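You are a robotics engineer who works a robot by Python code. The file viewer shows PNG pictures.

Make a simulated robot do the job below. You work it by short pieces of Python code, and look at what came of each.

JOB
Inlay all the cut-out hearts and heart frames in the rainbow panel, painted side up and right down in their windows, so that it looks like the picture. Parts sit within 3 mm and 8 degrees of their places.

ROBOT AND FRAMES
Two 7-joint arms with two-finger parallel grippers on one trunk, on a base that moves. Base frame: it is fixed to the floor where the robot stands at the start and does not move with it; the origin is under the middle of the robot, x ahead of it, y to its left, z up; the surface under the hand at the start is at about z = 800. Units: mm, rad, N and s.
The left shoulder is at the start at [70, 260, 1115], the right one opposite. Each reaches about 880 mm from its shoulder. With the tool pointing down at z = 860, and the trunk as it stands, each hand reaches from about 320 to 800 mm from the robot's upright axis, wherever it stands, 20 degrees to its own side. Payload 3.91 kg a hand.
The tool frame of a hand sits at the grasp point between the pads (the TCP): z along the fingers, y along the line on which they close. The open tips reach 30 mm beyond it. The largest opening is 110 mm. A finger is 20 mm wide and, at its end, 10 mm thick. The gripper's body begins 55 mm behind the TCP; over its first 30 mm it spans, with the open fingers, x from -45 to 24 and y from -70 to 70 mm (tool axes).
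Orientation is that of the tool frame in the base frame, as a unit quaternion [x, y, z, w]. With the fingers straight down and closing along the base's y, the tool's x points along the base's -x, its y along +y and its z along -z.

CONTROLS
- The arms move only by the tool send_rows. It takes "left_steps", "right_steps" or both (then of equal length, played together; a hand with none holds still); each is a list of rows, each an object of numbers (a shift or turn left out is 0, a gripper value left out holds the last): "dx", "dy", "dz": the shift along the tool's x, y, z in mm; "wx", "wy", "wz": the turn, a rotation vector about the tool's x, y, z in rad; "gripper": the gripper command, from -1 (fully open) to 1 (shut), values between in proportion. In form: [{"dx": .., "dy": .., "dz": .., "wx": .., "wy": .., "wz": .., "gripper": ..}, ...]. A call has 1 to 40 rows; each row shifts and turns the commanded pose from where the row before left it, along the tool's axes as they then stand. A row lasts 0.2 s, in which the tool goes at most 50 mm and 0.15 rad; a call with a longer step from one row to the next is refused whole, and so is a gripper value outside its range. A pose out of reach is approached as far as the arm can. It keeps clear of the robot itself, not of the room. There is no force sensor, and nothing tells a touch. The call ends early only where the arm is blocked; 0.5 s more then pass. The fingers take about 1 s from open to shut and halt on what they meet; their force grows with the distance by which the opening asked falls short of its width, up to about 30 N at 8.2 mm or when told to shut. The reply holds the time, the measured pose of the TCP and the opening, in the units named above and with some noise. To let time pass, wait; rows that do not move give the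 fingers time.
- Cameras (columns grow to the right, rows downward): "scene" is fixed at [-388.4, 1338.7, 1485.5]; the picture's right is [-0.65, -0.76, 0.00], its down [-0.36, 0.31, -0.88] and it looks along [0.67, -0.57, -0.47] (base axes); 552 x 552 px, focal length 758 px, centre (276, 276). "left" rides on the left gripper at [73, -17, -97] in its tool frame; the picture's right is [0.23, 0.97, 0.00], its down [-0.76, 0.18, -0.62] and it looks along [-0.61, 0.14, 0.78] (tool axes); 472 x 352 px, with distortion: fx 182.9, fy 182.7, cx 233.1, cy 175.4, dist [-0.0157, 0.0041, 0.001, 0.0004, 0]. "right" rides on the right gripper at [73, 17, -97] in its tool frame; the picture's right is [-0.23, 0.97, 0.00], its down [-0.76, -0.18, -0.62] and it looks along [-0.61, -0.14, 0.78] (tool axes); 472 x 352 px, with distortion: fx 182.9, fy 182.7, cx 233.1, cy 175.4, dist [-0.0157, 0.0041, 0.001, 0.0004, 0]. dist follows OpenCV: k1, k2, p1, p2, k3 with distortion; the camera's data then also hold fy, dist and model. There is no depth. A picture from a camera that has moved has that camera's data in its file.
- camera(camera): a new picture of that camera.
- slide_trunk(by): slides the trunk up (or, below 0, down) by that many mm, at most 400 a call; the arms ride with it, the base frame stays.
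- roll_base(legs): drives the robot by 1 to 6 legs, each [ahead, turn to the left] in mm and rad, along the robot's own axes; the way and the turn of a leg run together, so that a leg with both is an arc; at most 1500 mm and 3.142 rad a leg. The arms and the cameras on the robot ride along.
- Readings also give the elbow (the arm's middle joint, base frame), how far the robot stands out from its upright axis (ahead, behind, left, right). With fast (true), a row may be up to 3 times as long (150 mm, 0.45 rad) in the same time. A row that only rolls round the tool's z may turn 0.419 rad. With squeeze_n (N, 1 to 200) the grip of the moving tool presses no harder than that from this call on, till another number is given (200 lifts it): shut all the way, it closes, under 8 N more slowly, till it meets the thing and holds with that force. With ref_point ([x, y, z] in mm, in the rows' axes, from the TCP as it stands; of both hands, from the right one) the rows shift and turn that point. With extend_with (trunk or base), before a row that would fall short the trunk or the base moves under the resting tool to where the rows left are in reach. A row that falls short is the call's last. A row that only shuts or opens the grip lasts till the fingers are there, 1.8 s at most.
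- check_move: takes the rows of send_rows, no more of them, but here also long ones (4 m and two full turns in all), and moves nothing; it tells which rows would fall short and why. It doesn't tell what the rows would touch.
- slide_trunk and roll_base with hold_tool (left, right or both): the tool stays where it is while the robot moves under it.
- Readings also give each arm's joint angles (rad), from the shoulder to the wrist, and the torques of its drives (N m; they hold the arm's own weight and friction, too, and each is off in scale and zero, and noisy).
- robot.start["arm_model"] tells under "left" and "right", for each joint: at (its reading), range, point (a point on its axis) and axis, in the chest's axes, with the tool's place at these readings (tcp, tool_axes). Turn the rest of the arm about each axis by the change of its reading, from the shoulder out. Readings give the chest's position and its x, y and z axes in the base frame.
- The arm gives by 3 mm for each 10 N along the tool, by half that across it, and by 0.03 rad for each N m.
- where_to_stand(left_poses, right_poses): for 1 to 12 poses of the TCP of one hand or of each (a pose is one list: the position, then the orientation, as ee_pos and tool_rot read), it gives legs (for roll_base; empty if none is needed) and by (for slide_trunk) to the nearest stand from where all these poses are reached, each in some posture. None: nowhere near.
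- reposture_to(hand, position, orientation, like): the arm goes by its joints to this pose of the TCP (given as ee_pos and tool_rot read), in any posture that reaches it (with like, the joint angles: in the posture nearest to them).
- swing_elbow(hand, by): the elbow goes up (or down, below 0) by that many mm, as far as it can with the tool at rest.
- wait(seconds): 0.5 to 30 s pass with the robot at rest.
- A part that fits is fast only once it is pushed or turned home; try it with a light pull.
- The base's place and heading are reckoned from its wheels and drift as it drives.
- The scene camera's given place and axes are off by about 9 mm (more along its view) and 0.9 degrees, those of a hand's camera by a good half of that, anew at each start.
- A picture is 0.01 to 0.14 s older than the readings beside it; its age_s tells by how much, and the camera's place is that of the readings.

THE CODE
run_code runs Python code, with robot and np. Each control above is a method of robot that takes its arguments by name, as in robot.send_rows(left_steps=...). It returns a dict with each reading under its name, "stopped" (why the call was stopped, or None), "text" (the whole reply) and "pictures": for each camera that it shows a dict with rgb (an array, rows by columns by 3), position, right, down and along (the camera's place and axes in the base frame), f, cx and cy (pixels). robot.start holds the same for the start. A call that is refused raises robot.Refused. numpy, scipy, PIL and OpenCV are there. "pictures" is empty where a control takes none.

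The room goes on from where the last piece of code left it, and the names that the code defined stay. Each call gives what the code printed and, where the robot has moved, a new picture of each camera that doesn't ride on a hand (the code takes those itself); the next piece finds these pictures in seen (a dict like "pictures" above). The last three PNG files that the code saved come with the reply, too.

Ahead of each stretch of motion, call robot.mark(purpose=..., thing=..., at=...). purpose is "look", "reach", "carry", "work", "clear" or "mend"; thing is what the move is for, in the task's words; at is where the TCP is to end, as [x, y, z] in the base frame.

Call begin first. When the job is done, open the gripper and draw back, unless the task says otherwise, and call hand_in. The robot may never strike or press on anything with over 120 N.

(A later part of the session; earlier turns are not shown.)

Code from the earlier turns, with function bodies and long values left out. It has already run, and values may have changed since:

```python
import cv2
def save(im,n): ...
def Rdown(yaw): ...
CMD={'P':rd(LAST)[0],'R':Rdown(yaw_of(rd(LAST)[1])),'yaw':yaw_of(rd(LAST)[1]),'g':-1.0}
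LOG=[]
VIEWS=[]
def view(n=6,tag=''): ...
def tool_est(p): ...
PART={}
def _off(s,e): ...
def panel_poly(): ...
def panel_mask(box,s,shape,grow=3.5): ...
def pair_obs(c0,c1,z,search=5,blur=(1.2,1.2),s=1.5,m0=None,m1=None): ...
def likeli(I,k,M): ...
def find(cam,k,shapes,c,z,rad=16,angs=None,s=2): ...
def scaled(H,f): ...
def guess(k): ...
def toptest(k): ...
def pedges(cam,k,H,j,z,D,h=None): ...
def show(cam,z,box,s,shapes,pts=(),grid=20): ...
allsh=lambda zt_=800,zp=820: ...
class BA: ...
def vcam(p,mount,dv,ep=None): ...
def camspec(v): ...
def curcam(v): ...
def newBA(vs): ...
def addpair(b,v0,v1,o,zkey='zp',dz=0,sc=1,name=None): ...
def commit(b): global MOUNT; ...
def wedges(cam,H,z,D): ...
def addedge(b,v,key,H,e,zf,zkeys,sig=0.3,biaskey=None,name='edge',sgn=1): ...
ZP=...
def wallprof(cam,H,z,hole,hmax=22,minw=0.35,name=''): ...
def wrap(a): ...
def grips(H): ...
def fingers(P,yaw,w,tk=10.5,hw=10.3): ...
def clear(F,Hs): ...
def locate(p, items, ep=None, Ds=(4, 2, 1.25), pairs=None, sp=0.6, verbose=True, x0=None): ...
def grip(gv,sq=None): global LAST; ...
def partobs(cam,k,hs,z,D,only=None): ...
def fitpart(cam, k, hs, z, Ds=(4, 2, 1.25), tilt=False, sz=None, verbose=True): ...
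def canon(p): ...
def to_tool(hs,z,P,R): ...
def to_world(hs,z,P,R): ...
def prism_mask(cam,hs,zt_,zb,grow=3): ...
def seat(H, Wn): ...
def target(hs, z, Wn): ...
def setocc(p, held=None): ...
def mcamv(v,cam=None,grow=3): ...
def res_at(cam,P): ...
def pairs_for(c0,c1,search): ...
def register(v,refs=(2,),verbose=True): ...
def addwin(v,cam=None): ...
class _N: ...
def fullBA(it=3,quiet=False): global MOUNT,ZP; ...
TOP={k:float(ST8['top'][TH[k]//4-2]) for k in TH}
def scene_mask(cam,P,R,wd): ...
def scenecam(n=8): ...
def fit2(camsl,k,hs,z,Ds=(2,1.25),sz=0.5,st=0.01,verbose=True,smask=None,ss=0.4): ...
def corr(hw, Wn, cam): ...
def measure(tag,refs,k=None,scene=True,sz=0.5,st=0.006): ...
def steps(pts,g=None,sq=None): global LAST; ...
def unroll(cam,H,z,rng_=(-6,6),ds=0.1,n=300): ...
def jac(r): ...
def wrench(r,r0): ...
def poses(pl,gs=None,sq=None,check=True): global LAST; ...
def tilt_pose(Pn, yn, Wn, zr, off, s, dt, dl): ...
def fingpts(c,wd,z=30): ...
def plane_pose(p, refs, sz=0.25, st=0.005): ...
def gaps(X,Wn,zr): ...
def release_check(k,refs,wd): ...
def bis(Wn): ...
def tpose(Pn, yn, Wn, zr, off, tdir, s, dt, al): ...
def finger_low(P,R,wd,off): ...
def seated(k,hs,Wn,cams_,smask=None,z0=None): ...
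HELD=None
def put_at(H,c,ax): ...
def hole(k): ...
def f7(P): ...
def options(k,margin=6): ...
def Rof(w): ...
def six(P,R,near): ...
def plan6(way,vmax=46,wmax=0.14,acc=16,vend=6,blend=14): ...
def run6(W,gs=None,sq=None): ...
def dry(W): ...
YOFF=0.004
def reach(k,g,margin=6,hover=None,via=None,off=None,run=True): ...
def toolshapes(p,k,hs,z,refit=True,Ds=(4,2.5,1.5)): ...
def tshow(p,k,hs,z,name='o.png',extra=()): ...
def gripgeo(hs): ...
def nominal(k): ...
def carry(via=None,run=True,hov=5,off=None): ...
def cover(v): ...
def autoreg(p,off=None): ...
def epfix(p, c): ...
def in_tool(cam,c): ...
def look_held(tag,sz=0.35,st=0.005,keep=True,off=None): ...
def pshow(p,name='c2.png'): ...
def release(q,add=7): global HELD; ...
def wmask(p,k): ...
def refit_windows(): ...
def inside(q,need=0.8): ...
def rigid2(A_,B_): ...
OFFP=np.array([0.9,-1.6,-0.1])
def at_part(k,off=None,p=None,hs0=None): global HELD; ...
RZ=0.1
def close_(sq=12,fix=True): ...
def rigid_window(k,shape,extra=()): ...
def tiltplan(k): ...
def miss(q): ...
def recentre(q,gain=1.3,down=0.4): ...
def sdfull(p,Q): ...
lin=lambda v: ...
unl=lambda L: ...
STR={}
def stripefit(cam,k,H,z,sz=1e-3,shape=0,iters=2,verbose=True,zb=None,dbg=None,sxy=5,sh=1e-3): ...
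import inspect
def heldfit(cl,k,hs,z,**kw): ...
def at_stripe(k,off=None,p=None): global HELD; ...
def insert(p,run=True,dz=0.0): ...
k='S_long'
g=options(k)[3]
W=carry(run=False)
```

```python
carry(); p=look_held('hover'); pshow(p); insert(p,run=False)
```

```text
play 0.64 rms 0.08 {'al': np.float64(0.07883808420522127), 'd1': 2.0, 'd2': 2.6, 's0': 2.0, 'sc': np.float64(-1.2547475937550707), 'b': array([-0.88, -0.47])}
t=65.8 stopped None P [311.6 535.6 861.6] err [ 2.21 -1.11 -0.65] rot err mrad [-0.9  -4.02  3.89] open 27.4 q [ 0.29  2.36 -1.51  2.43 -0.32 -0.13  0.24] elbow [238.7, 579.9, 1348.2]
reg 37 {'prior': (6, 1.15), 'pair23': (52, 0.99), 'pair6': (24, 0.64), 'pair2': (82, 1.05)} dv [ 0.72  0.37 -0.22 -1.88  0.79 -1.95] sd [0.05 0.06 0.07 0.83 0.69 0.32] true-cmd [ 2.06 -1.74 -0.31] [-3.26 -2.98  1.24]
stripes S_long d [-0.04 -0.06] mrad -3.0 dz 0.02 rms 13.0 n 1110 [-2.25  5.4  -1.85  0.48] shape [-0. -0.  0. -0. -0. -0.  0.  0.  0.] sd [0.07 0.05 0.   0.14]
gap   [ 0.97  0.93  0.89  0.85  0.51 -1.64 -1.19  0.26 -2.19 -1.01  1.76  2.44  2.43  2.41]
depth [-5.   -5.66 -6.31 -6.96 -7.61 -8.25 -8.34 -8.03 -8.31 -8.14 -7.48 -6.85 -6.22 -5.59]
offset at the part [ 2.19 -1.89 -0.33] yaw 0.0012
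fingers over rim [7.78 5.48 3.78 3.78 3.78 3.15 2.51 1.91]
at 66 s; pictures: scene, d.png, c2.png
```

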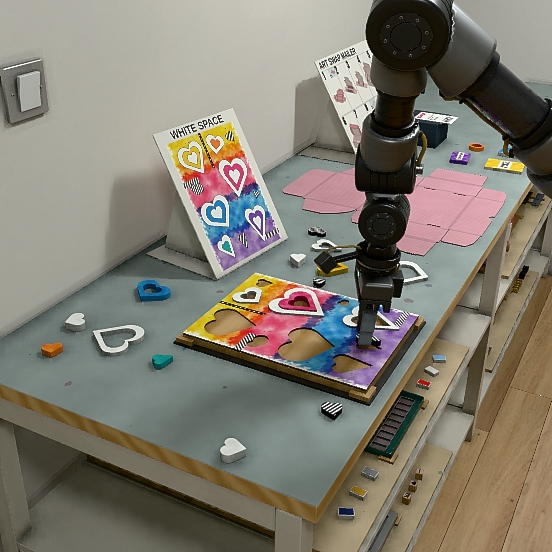

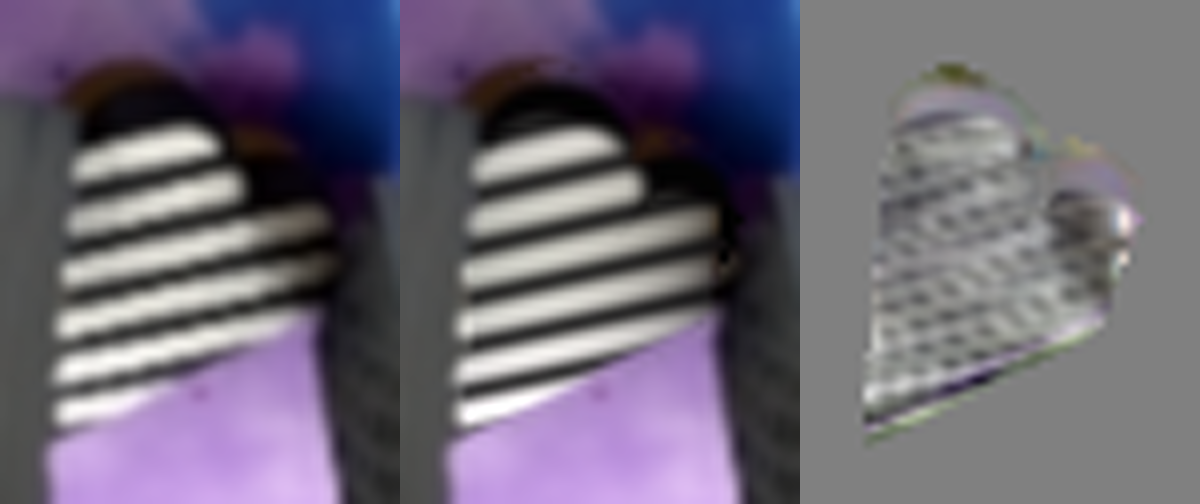

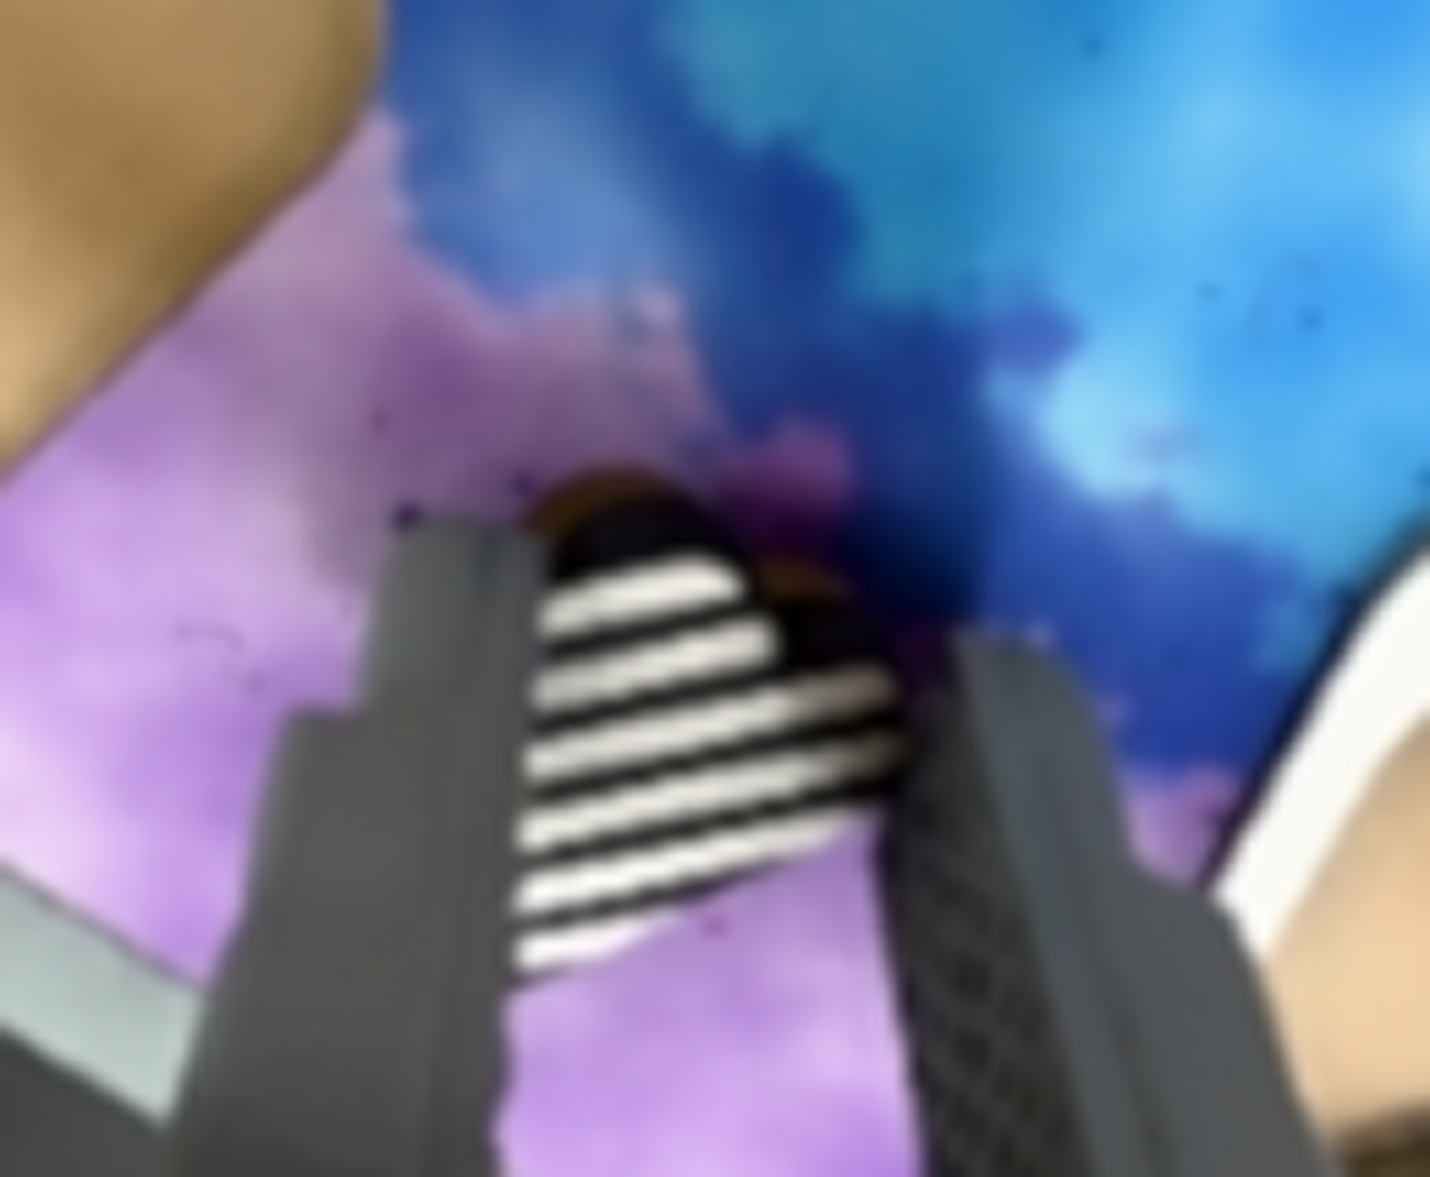

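```python
insert(p); q=look_held('in',sz=1,st=0.02,keep=False,off=p['off']); print(inside(q)); pshow(q)
```

```text
fingers over rim [7.78 5.48 3.78 3.78 3.78 3.15 2.51 1.91]
t=67.7 stopped None P [310.5 535.3 851.3] err [ 1.53 -2.24 -0.87] rot err mrad [ 2.65 -0.98  4.54] open 27.4 q [ 0.28  2.33 -1.51  2.37 -0.33 -0.03  0.25] elbow [248.8, 582.6, 1340.5]
reg 38 {'prior': (6, 1.68), 'pair23': (52, 0.83), 'pair6': (24, 0.58), 'pair2': (66, 0.98)} dv [ 0.9   1.17  0.48 -2.4  -1.48 -0.02] sd [0.05 0.06 0.08 0.86 0.74 0.38] true-cmd [ 1.95 -1.81 -0.33] [ 1.18 -1.72  4.35]
stripes S_long d [0.32 0.23] mrad -5.7 dz -0.77 rms 12.3 n 1103 [-2.25  5.4  -1.85  0.48] shape [-0.   -0.    0.    0.   -0.    0.    0.   -0.    0.16] sd [0.08 0.06 0.   0.15]
gap   [0.21 0.2  0.2  0.19 0.19 1.11 1.6  2.08 1.1  1.18 0.56 0.49 0.5  0.5 ]
depth [3.43 3.42 3.4  3.39 3.37 3.35 3.35 3.36 3.35 3.35 3.37 3.38 3.4  3.42]
offset at the part [ 2.06 -1.85 -0.37] yaw 0.0043
True
at 68 s; pictures: scene, d.png, c2.png
```

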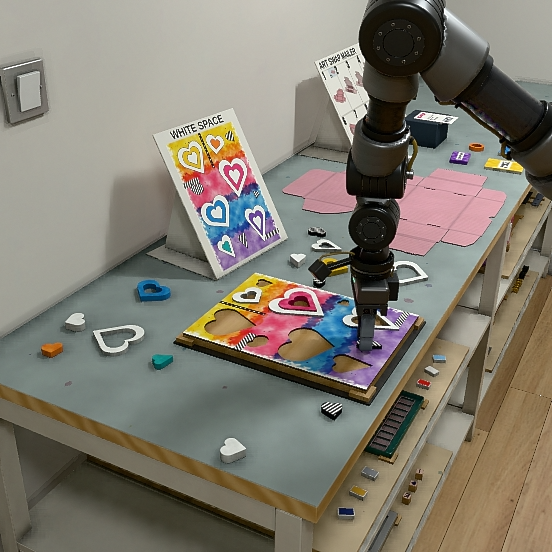

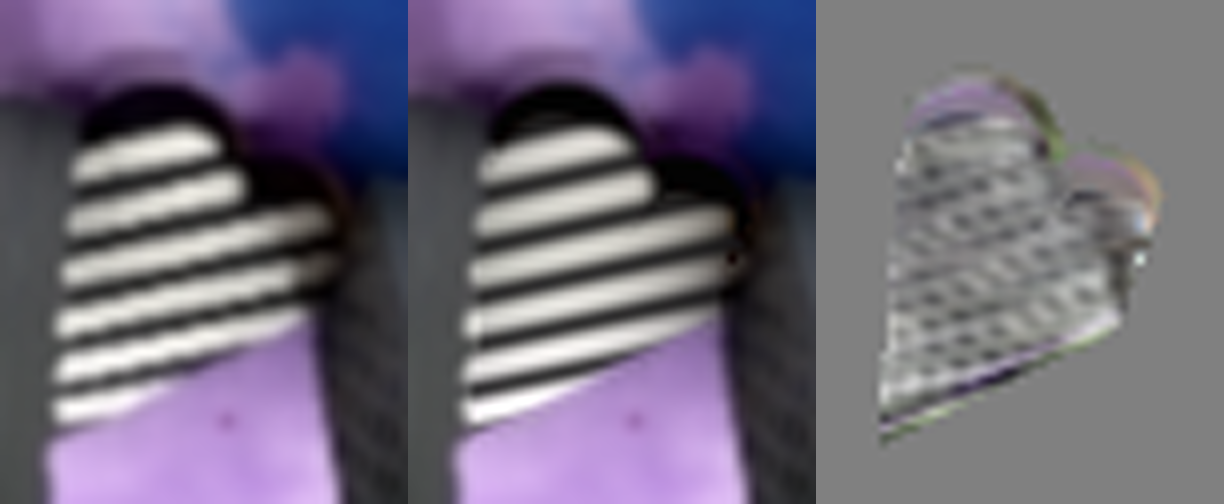

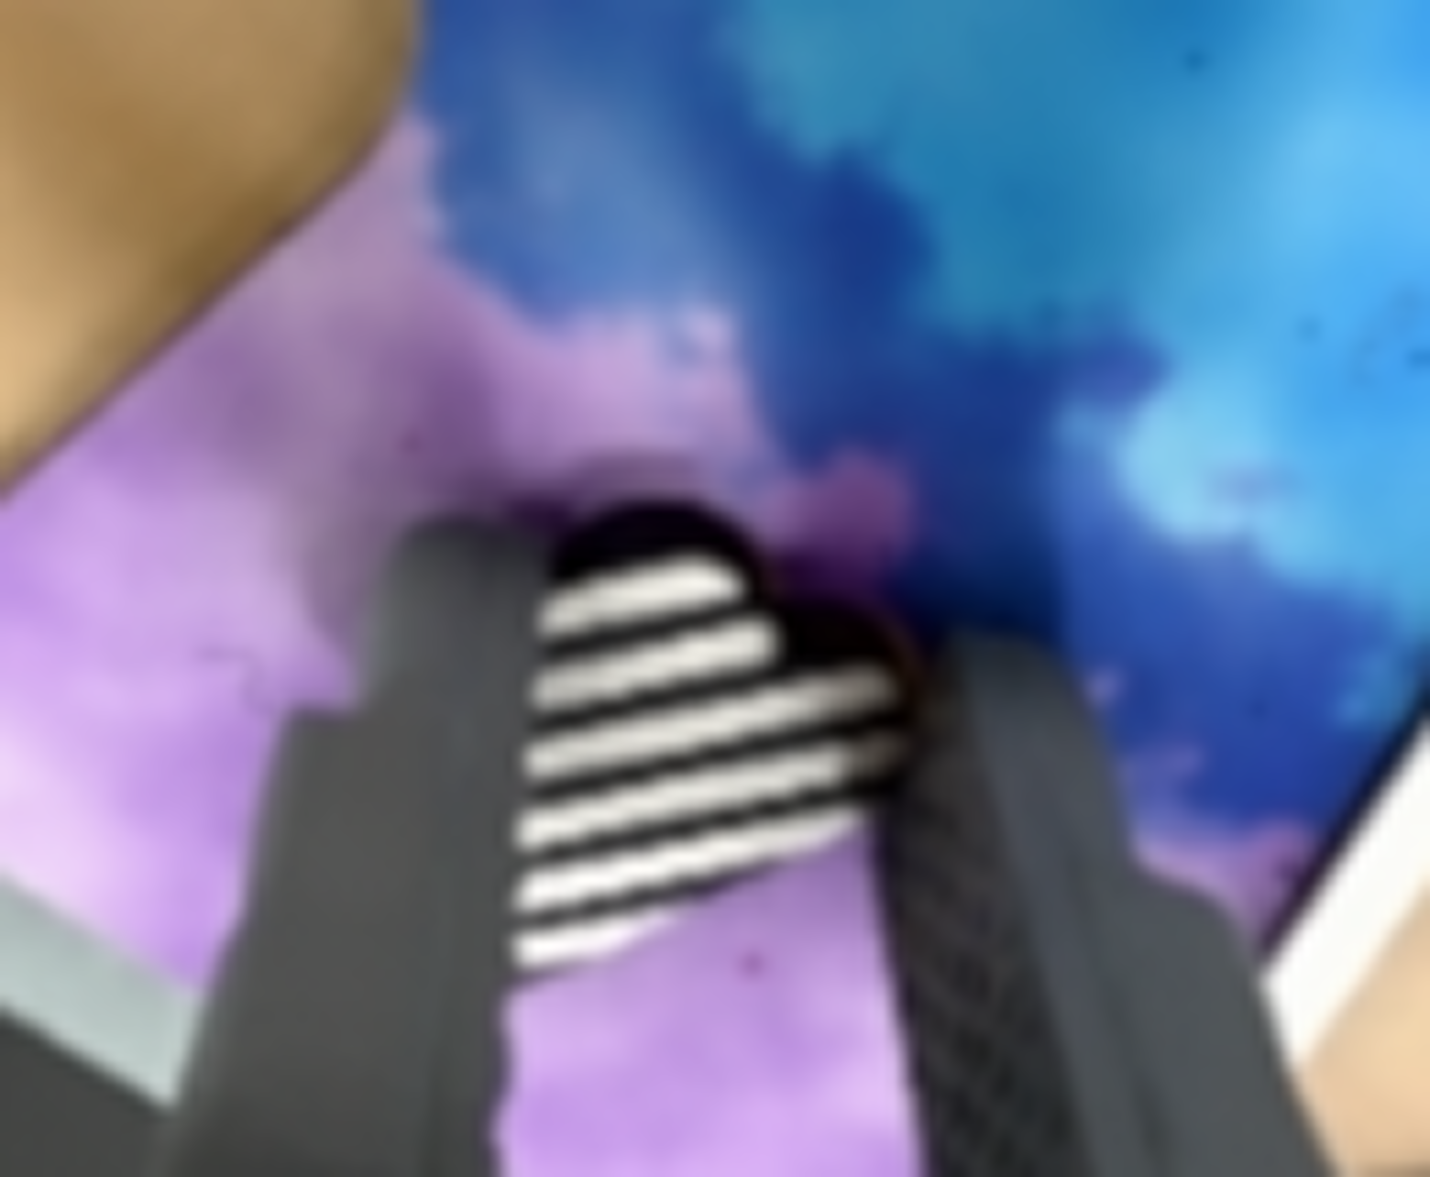

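```python
ok=release(q); print(ok); refit_windows()
```

```text
t=68.3 stopped None P [310.9 535.7 850.8] err [ 1.93 -1.84 -1.37] rot err mrad [ 2.65 -0.98  4.54] open 34.7 q [ 0.28  2.33 -1.51  2.37 -0.33 -0.03  0.25] elbow [248.8, 582.6, 1340.5]
reg 39 {'prior': (6, 0.86), 'pair23': (52, 0.92), 'pair6': (24, 0.58), 'pair2': (64, 1.02)} dv [ 0.86  1.1   0.32 -1.06 -0.43  0.09] sd [0.05 0.06 0.08 0.84 0.71 0.39] true-cmd [ 2.34 -1.47 -0.99] [ 2.6  -0.39  4.54]
stripes S_long d [-0.29  0.78] mrad -3.2 dz 0.22 rms 12.7 n 1337 [-2.25  5.4  -1.85  0.47] shape [-0.    0.   -0.   -0.   -0.    0.   -0.    0.    1.69] sd [0.04 0.07 0.   0.12]
S_long top against its seated height: mean 0.22 min 0.22 max 0.22 least gap -0.23
True
window S_tiny changed by 0.14 cen [430.15 462.11] axis -6.5 c1 [17.43 -5.85] r1 7.14 c2 [16.97  4.17] r2 6.17 e [0. 0.] area 357
window teal changed by 0.13 cen [288.21 594.39] axis 43.5 c1 [ 48.99 -11.77] r1 15.41 c2 [51.94 11.75] r2 13.68 e [0. 0.] area 2059
at 68 s; pictures: scene, d.png, c2.png
```

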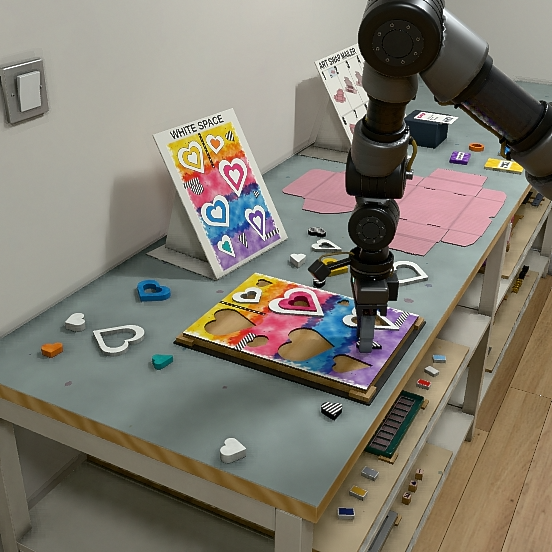

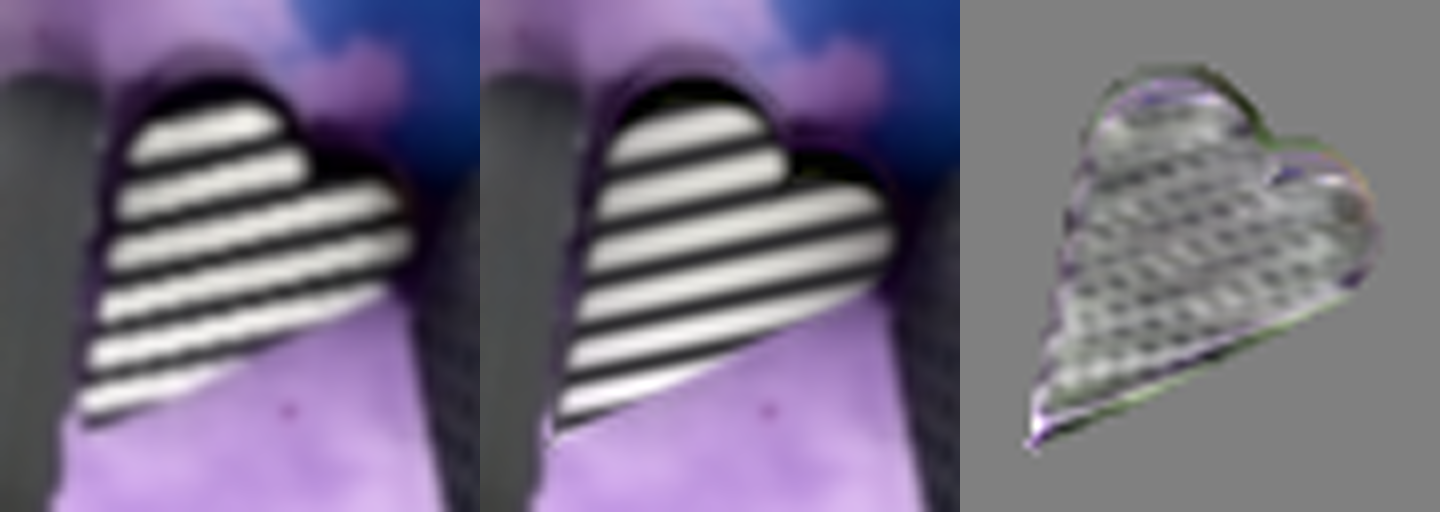

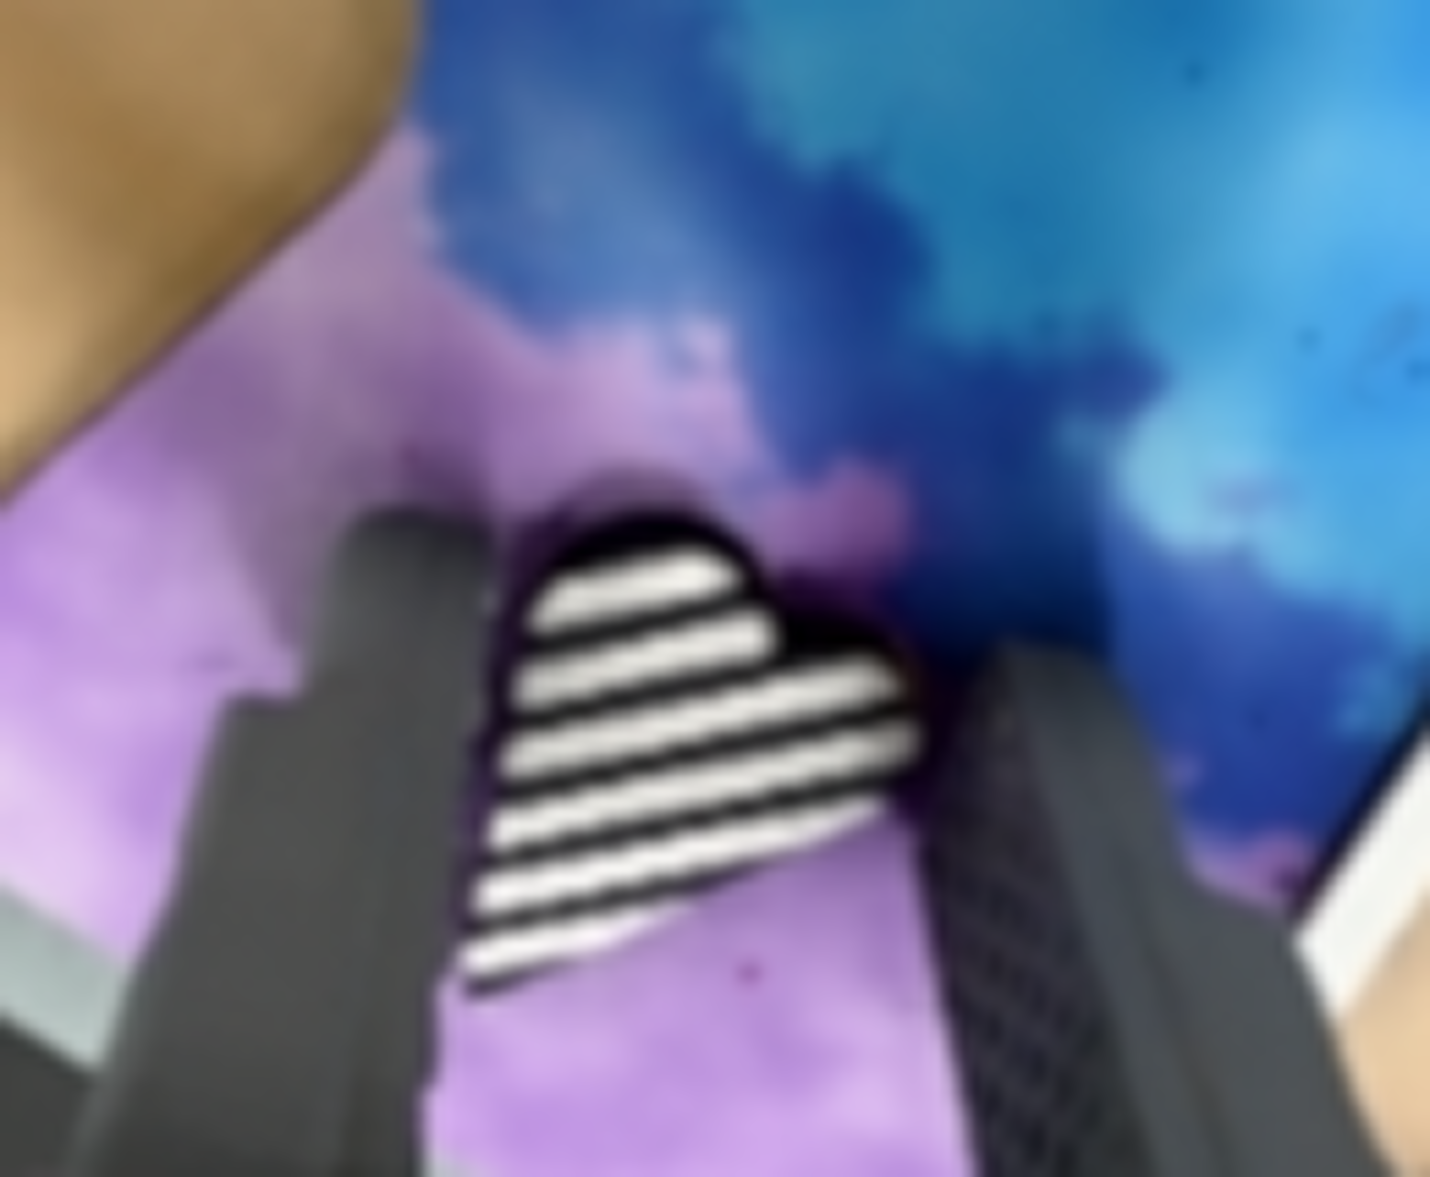

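```python
k='S_left'; g=options(k)[3]; W=reach(k,g,run=False); print(W[:,:4])
if 'every row' in dry(W): reach(k,g); p=at_stripe(k)
```

```text
S_left 0 cam on lobe side yaw -4.41 -> -2.94 q7 -2.5 -> -0.1 w 28.0 foot 14/21 off -0.4 table 99.0  panel -3.1 Worange
S_left 1 cam on tip side yaw -1.27 -> 0.20 q7 0.7 -> 3.0 w 28.0 foot 14/21 off -0.4 table 99.0  panel -3.1 Worange
S_left 2 cam on tip side yaw -6.21 -> -4.74 q7 -4.3 -> -1.9 w 26.3 foot 12/22 off -3.0 table 99.0  panel 16.0 Worange
S_left 3 cam on lobe side yaw -3.07 -> -1.60 q7 -1.1 -> 1.3 w 26.3 foot 12/22 off -3.0 table 99.0  panel 16.0 Worange
11 every row is in reach
[[308.97 537.54 860.98  -2.28]
 [304.63 545.26 877.75  -2.32]
 [292.78 566.39 878.4   -2.44]
 [279.68 589.75 877.11  -2.56]
 [266.57 613.11 875.82  -2.69]
 [253.47 636.46 874.53  -2.82]
 [240.36 659.82 873.24  -2.95]
 [230.19 677.95 868.16  -3.05]
 [227.82 682.18 849.75  -3.07]
 [227.82 682.18 839.01  -3.07]
 [227.82 682.18 835.15  -3.07]]
t=71.0 stopped None P [227.8 681.7 834.9] err [-0.02 -0.48 -0.25] rot err mrad [-2.07  1.93 -0.5 ] open 38.3 q [ 0.5   2.37 -2.17  2.15 -0.05  0.11 -1.04] elbow [191.0, 630.1, 1330.4]
stripes S_left d [0.26 0.86] mrad 8.7 dz 0.00 rms 10.3 n 1271 [-2.4   5.4   1.18  0.45] shape [-0.08 -0.   -0.    0.17 -0.12  0.14 -0.06  0.06  0.  ] sd [0.1  0.14 0.01 0.  ]
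stripes S_left d [-0.12 -0.04] mrad 0.9 dz 0.23 rms 10.3 n 1272 [-2.4   5.39  1.18  0.45] shape [-0.01  0.   -0.    0.   -0.01  0.01 -0.   -0.    0.  ] sd [0.14 0.06 0.   0.28]
part higher than planned: by readings 0.27, by size 0.39, taken 0.19
stripes S_left d [0.   0.04] mrad -1.9 dz 0.00 rms 10.1 n 1272 [-2.39  5.39  1.19  0.45] shape [-0.07 -0.01 -0.    0.33 -0.24  0.08 -0.11  0.07  0.  ] sd [0.13 0.2  0.01 0.  ]
grip centre off [0.34 0.92] yaw off 0.024 width 27.2
at 71 s; pictures: scene, d.png, o.png
```

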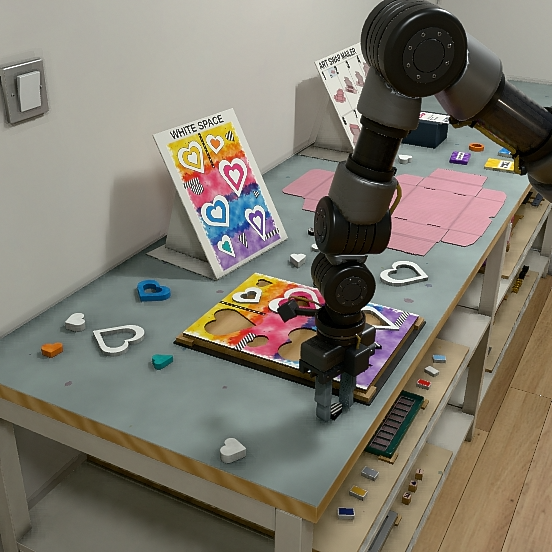

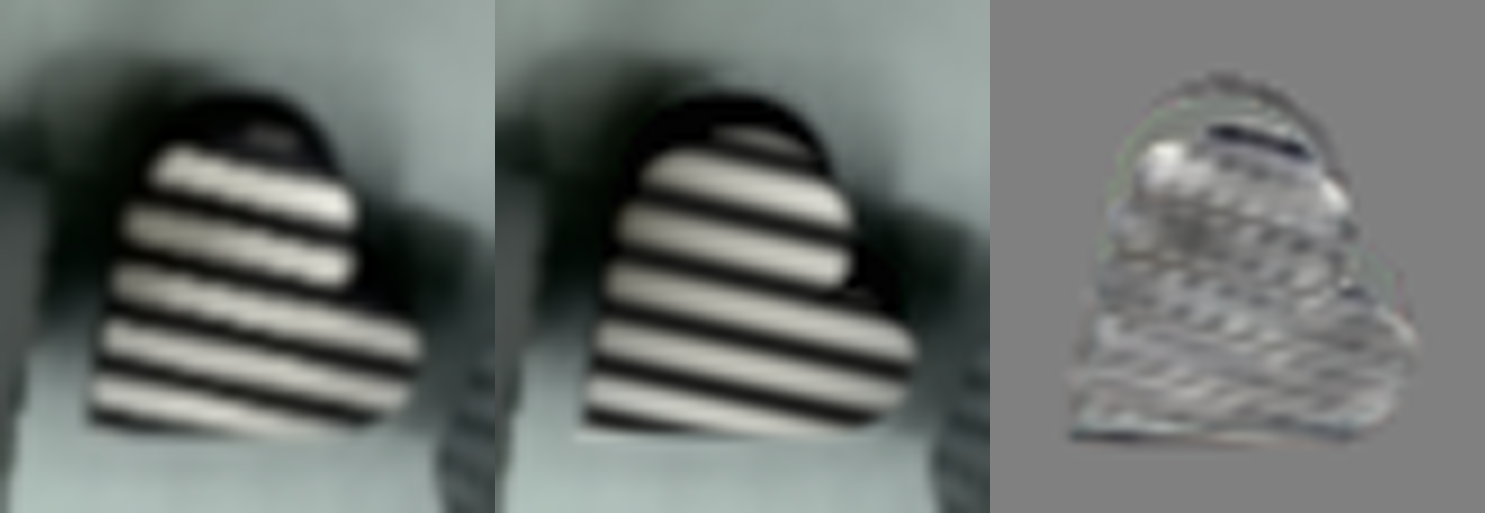

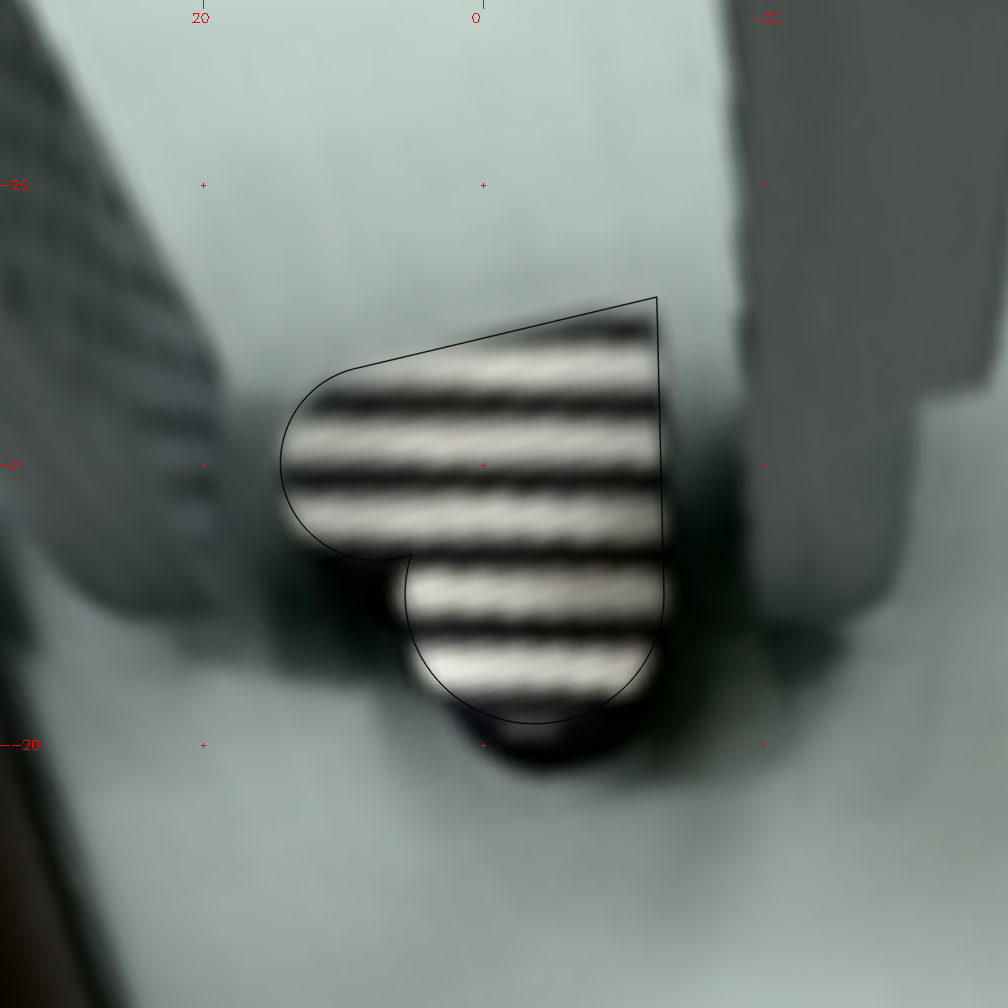

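```python
p=close_(); HELD['yaw1']=g['yaw']+g['a']; W=carry(run=False); print(W[:,:4])
if 'every row' in dry(W) and abs(HELD['w']-26.6)<2: carry(); p=look_held('hover'); pshow(p); insert(p,run=False)
```

```text
t=72.4 stopped None P [228.3 681.8 836.5] err [ 0.48 -0.38  1.35] rot err mrad [-2.14  3.93 -0.5 ] open 26.5 q [ 0.5   2.37 -2.17  2.15 -0.05  0.11 -1.04] elbow [191.0, 630.1, 1330.4]
stripes S_left d [ 0.19 -0.24] mrad 15.6 dz -0.15 rms 13.4 n 1100 [-2.39  5.39  1.13  0.45] shape [ 0.  0. -0. -0. -0.  0.  0. -0.  0.] sd [0.08 0.05 0.   0.16]
grip centre off [0.49 0.3 ] yaw off 0.016 width 27.2
fingertips above underside 4.56
play 0.53 rms 0.13 {'al': 0.13, 'd1': 2.0, 'd2': 2.6, 's0': 1.4379138270808611, 'sc': np.float64(-0.8890728120359384), 'b': array([-0.65, -0.76])}
16 every row is in reach
[[227.82 682.18 844.24  -3.07]
 [227.82 682.18 868.47  -3.07]
 [252.75 670.93 882.44  -2.97]
 [284.2  656.73 882.28  -2.84]
 [315.65 642.54 882.1   -2.7 ]
 [347.09 628.35 881.92  -2.57]
 [378.54 614.16 881.74  -2.44]
 [409.99 599.97 881.56  -2.31]
 [441.44 585.78 881.38  -2.18]
 [472.88 571.58 881.2   -2.04]
 [504.33 557.39 881.02  -1.91]
 [535.78 543.2  880.84  -1.78]
 [560.19 532.19 880.39  -1.68]
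 [575.36 525.34 876.01  -1.61]
 [577.55 524.35 865.75  -1.6 ]
 [577.55 524.35 861.77  -1.6 ]]
play 0.53 rms 0.13 {'al': 0.13, 'd1': 2.0, 'd2': 2.6, 's0': 1.4379138270808611, 'sc': np.float64(-0.8890728120359384), 'b': array([-0.65, -0.76])}
t=75.9 stopped None P [577.3 523.1 861.9] err [-0.25 -1.25  0.13] rot err mrad [-3.1  -1.27  1.33] open 26.5 q [-0.17  2.05 -0.75  1.53 -0.67  0.38  0.91] elbow [355.9, 527.9, 1267.9]
reg 42 {'prior': (6, 0.51), 'pair28': (22, 0.97), 'pair7': (14, 0.3), 'pair2': (30, 0.93)} dv [ 0.76 -0.49 -0.06 -0.05  0.58  0.46] sd [0.07 0.1  0.21 1.17 1.13 0.54] true-cmd [ 0.7  -2.03 -0.4 ] [-4.14  0.04  1.29]
stripes S_left d [ 1.79 -0.1 ] mrad -6.1 dz 0.20 rms 14.0 n 1036 [-2.39  5.41  4.13  0.56] shape [ 0.  0.  0. -0. -0.  0. -0. -0.  0.] sd [0.15 0.07 0.   0.31]
gap   [-0.86 -0.93 -1.01 -1.08 -0.92  0.52  2.4   3.13  0.5   2.06  2.25  0.95  0.65  0.71]
depth [-4.97 -5.65 -6.32 -7.   -7.77 -8.47 -8.51 -8.17 -8.7  -8.89 -8.27 -7.29 -6.48 -5.7 ]
offset at the part [ 0.71 -2.2  -0.38] yaw 0.0013
fingers over rim [6.02 3.72 2.02 2.02 2.02 2.2  2.36 1.76]
at 76 s; pictures: scene, d.png, c2.png
```

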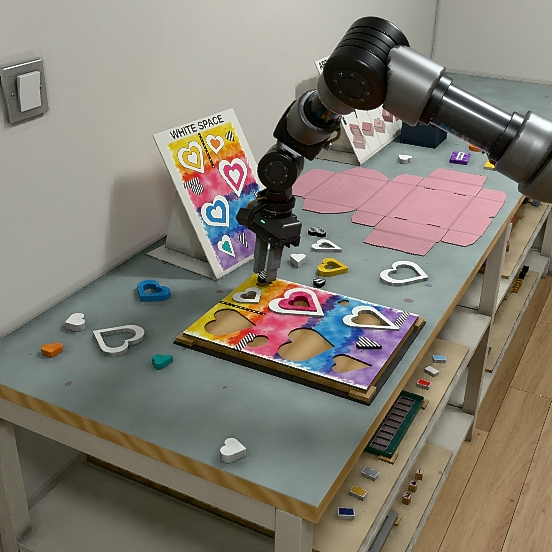

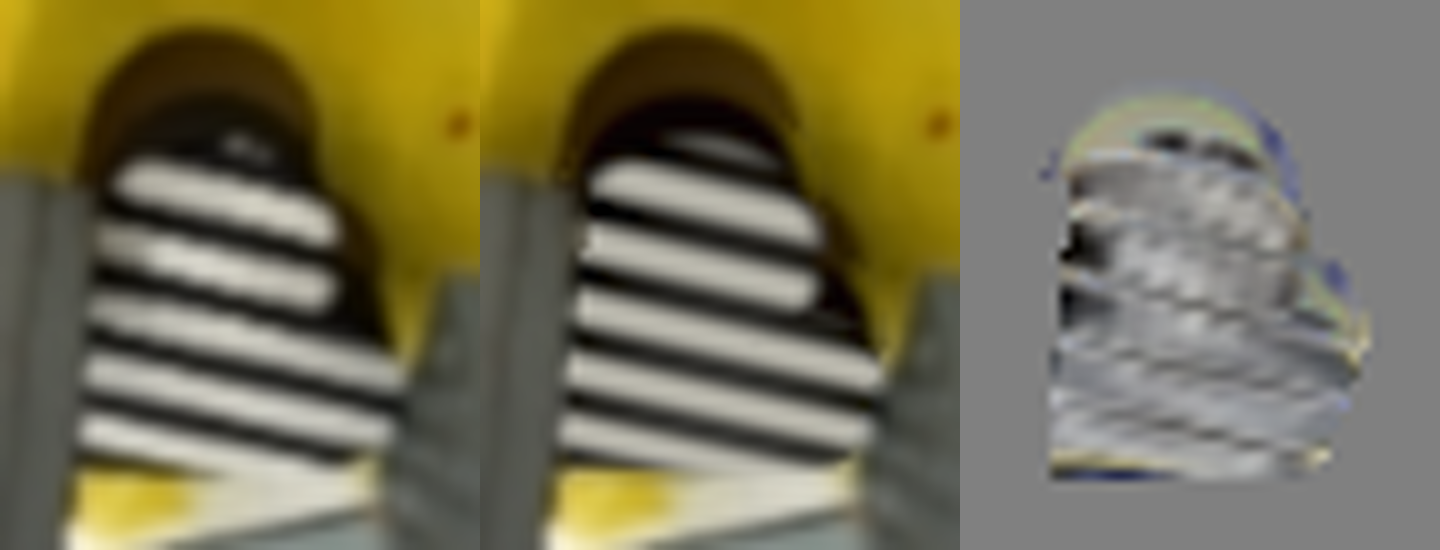

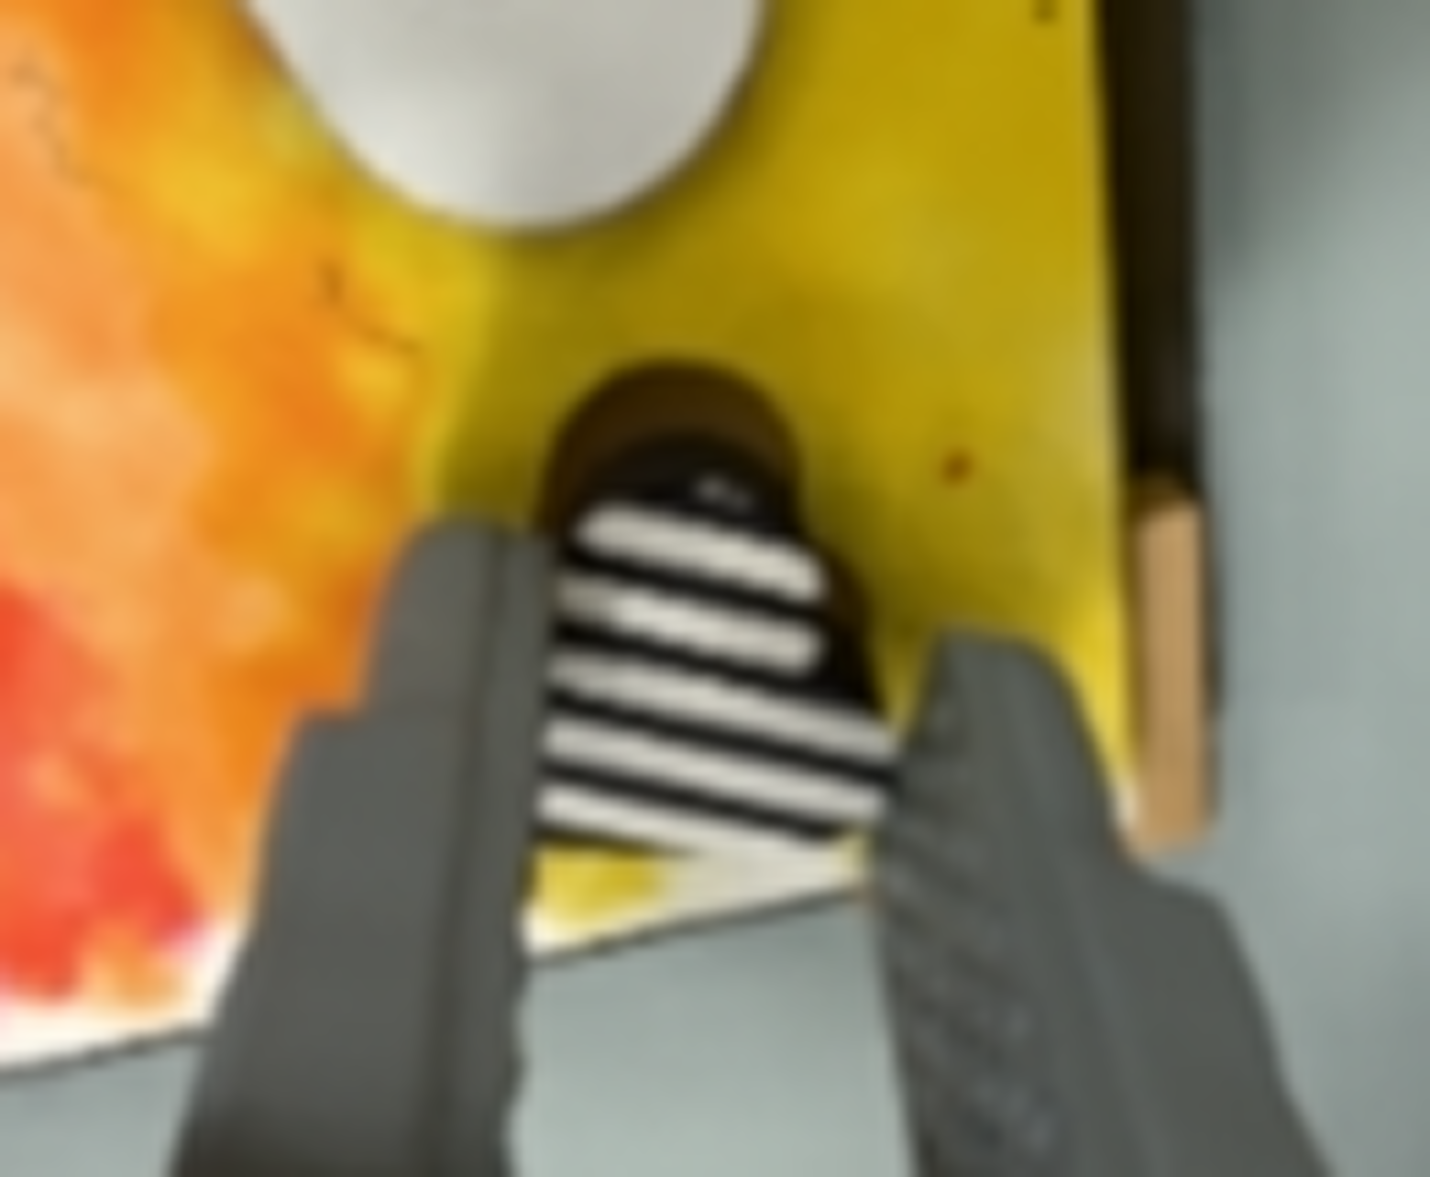

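```python
src=inspect.getsource(stripefit)
src=src.replace("r=least_squares(lambda y:np.r_[model(y).ravel()/12*0.5,(y-ym)/sig],y0,loss='soft_l1',f_scale=0.5,x_scale=np.minimum(sig,[1,1,.05,1,.05,.1,.5,.1]+[1]*9),max_nfev=25); x,sp,ds=r.x[:4],r.x[4:8],r.x[8:]",
"rob=lambda e:np.sign(e)*np.sqrt(2*0.25*(np.sqrt(1+e*e/0.25)-1))\n        r=least_squares(lambda y:np.r_[rob(model(y).ravel()/12*0.5),(y-ym)/sig],y0,x_scale=np.minimum(sig,[1,1,.05,1,.05,.1,.5,.1]+[1]*9),max_nfev=25); x,sp,ds=r.x[:4],r.x[4:8],r.x[8:]")
assert 'rob=' in src
exec(src); SRC_stripefit=src
a,b=VIEWS[41],VIEWS[42]; print(a['tag'],b['tag'])
save(np.hstack([cv2.resize(v['rgb'][150:240,195:285],None,fx=7,fy=7,interpolation=cv2.INTER_CUBIC) for v in (a,b)]),'c.png')
H0,x=stripefit(canon(a),k,HELD['hs'][0].moved(np.array([-1.79,0.1]),0.006),HELD['z']-0.2,sz=0.2,sxy=2)
H1,x=stripefit(canon(b),k,H0,HELD['z']-0.2,sz=0.2,sxy=2,dbg='d.png'); print(HELD['z'],gripgeo([H0])['P'],gripgeo([H1])['P'])
```

```text
S_left gripped S_left hover
stripes S_left d [0.01 0.01] mrad 0.1 dz -0.01 rms 13.4 n 1099 [-2.39  5.39  1.13  0.45] shape [ 0.  0. -0. -0.  0.  0.  0. -0.  0.] sd [0.06 0.05 0.   0.12]
stripes S_left d [-0.52  0.25] mrad -9.7 dz -0.24 rms 53.1 n 1096 [-2.38  5.39  1.14  0.34] shape [ 0.  0.  0. -0. -0.  0. -0. -0. -0.] sd [0.08 0.09 0.   0.16]
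grip centre off [0.5  0.31] yaw off 0.016 width 27.2
grip centre off [-0.    0.53] yaw off 0.006 width 27.2
-27.00350481145724 [0.5  0.31] [-0.    0.53]
at 76 s; pictures: c.png, d.png
```

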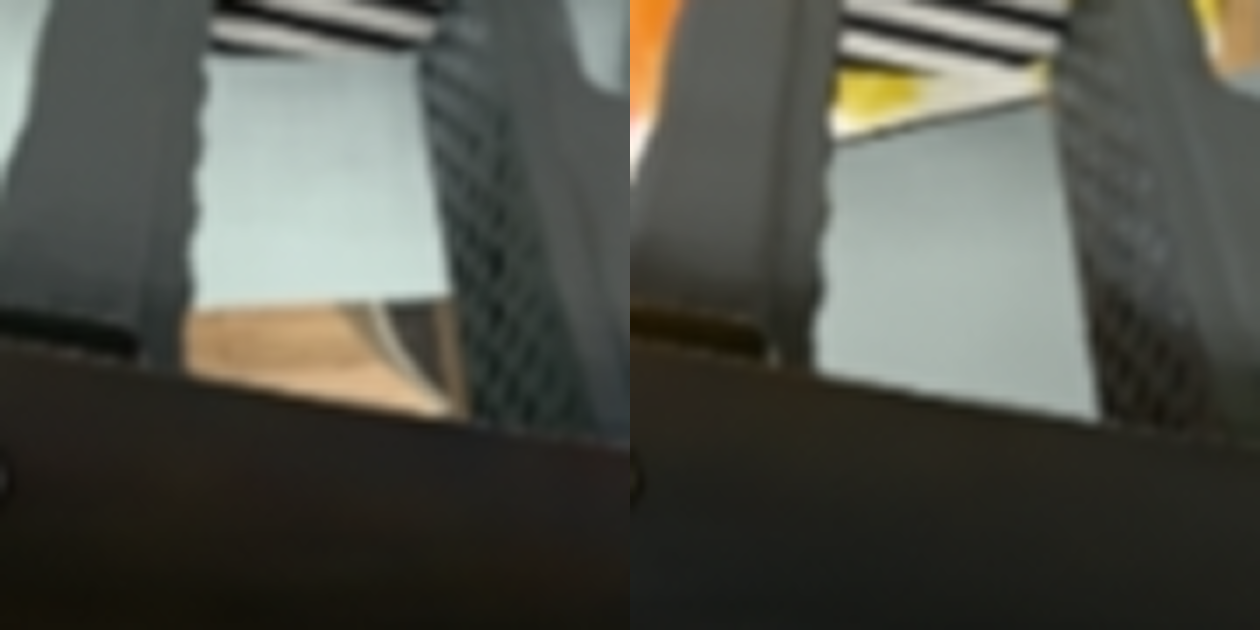

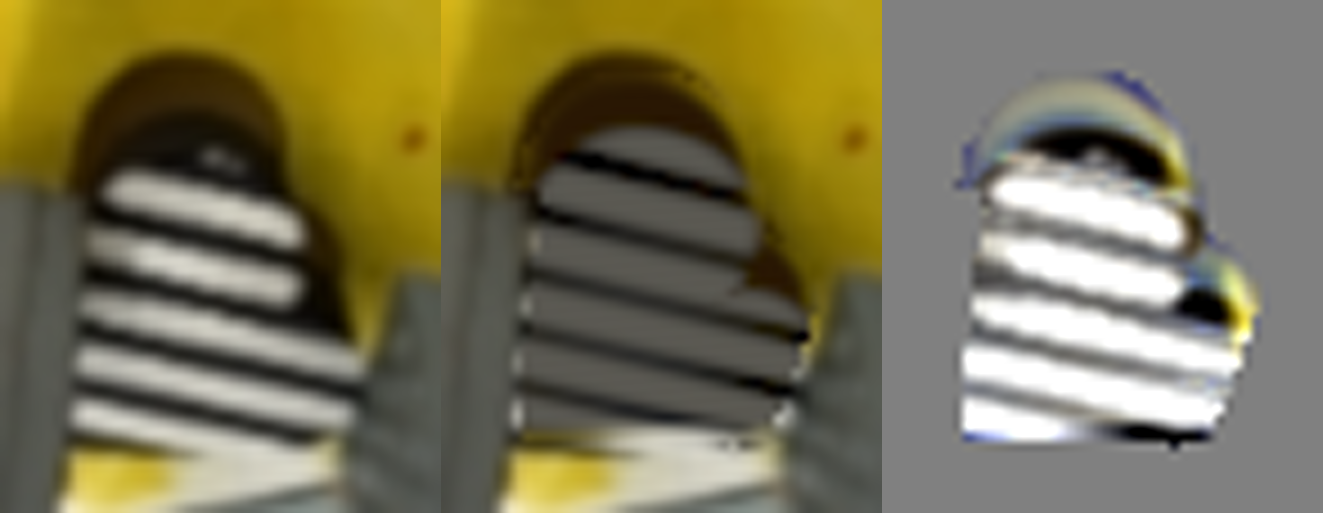

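```python
save(np.hstack([cv2.resize(v['rgb'][100:175,200:275],None,fx=9,fy=9,interpolation=cv2.INTER_CUBIC) for v in (VIEWS[40],a,b)]),'c.png')
for dz in (-1,0,1,2,3):
    for dx in (1.8,):
        H1,x=stripefit(canon(b),k,H0.moved(np.array([dx-0.7*dz,0]),0),HELD['z']-0.2+dz,sz=1e-3,sxy=2); print(dz,gripgeo([H1])['P'])
H1,x=stripefit(canon(b),k,H0.moved(np.array([1.8,0]),0),HELD['z']-0.2,sz=3,sxy=2,dbg='d.png')
H1,x=stripefit(canon(a),k,H0,HELD['z']-0.2,sz=3,sxy=2)
for c,r in LOG[-4:]: print(r['left_joint_torques'] if 'left_joint_torques' in r else [kk for kk in r if 'torq' in kk])
```

```text
stripes S_left d [0.03 0.03] mrad -9.1 dz 0.00 rms 12.4 n 1053 [-2.39  5.39  1.13  0.45] shape [ 0.  0.  0.  0.  0.  0. -0. -0.  0.] sd [0.01 0.04 0.   0.  ]
grip centre off [3.05 0.31] yaw off 0.006 width 27.2
-1 [3.05 0.31]
stripes S_left d [ 0.2  -0.17] mrad -6.7 dz 0.00 rms 11.1 n 1056 [-2.39  5.39  1.13  0.46] shape [ 0.  0.  0.  0.  0.  0. -0. -0.  0.] sd [0.01 0.04 0.   0.  ]
grip centre off [2.52 0.12] yaw off 0.009 width 27.2
0 [2.52 0.12]
stripes S_left d [ 0.38 -0.37] mrad -4.2 dz -0.00 rms 10.8 n 1065 [-2.39  5.39  1.13  0.46] shape [ 0.  0.  0.  0. -0.  0. -0. -0.  0.] sd [0.01 0.04 0.   0.  ]
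grip centre off [ 1.98 -0.07] yaw off 0.011 width 27.2
1 [ 1.98 -0.07]
stripes S_left d [ 0.55 -0.56] mrad -1.4 dz -0.00 rms 11.6 n 1075 [-2.39  5.39  1.14  0.46] shape [ 0.  0.  0. -0. -0.  0.  0. -0.  0.] sd [0.01 0.04 0.   0.  ]
grip centre off [ 1.45 -0.26] yaw off 0.014 width 27.2
2 [ 1.45 -0.26]
stripes S_left d [ 0.72 -0.78] mrad 1.1 dz -0.00 rms 13.4 n 1082 [-2.39  5.39  1.13  0.45] shape [ 0.  0.  0. -0. -0.  0.  0. -0.  0.] sd [0.01 0.04 0.   0.  ]
grip centre off [ 0.91 -0.47] yaw off 0.017 width 27.2
3 [ 0.91 -0.47]
stripes S_left d [-0.16 -0.3 ] mrad -4.8 dz 0.69 rms 10.8 n 1061 [-2.39  5.39  1.13  0.45] shape [ 0.  0.  0.  0.  0.  0. -0. -0.  0.] sd [0.07 0.05 0.   0.13]
stripes S_left d [0. 0.] mrad -0.0 dz -0.02 rms 13.4 n 1099 [-2.39  5.39  1.13  0.45] shape [ 0.  0. -0. -0.  0.  0.  0. -0.  0.] sd [0.07 0.05 0.   0.14]
['left_joint torques', 'right_joint torques']
['left_joint torques', 'right_joint torques']
['left_joint torques', 'right_joint torques']
['left_joint torques', 'right_joint torques']
at 76 s; pictures: d.png
```

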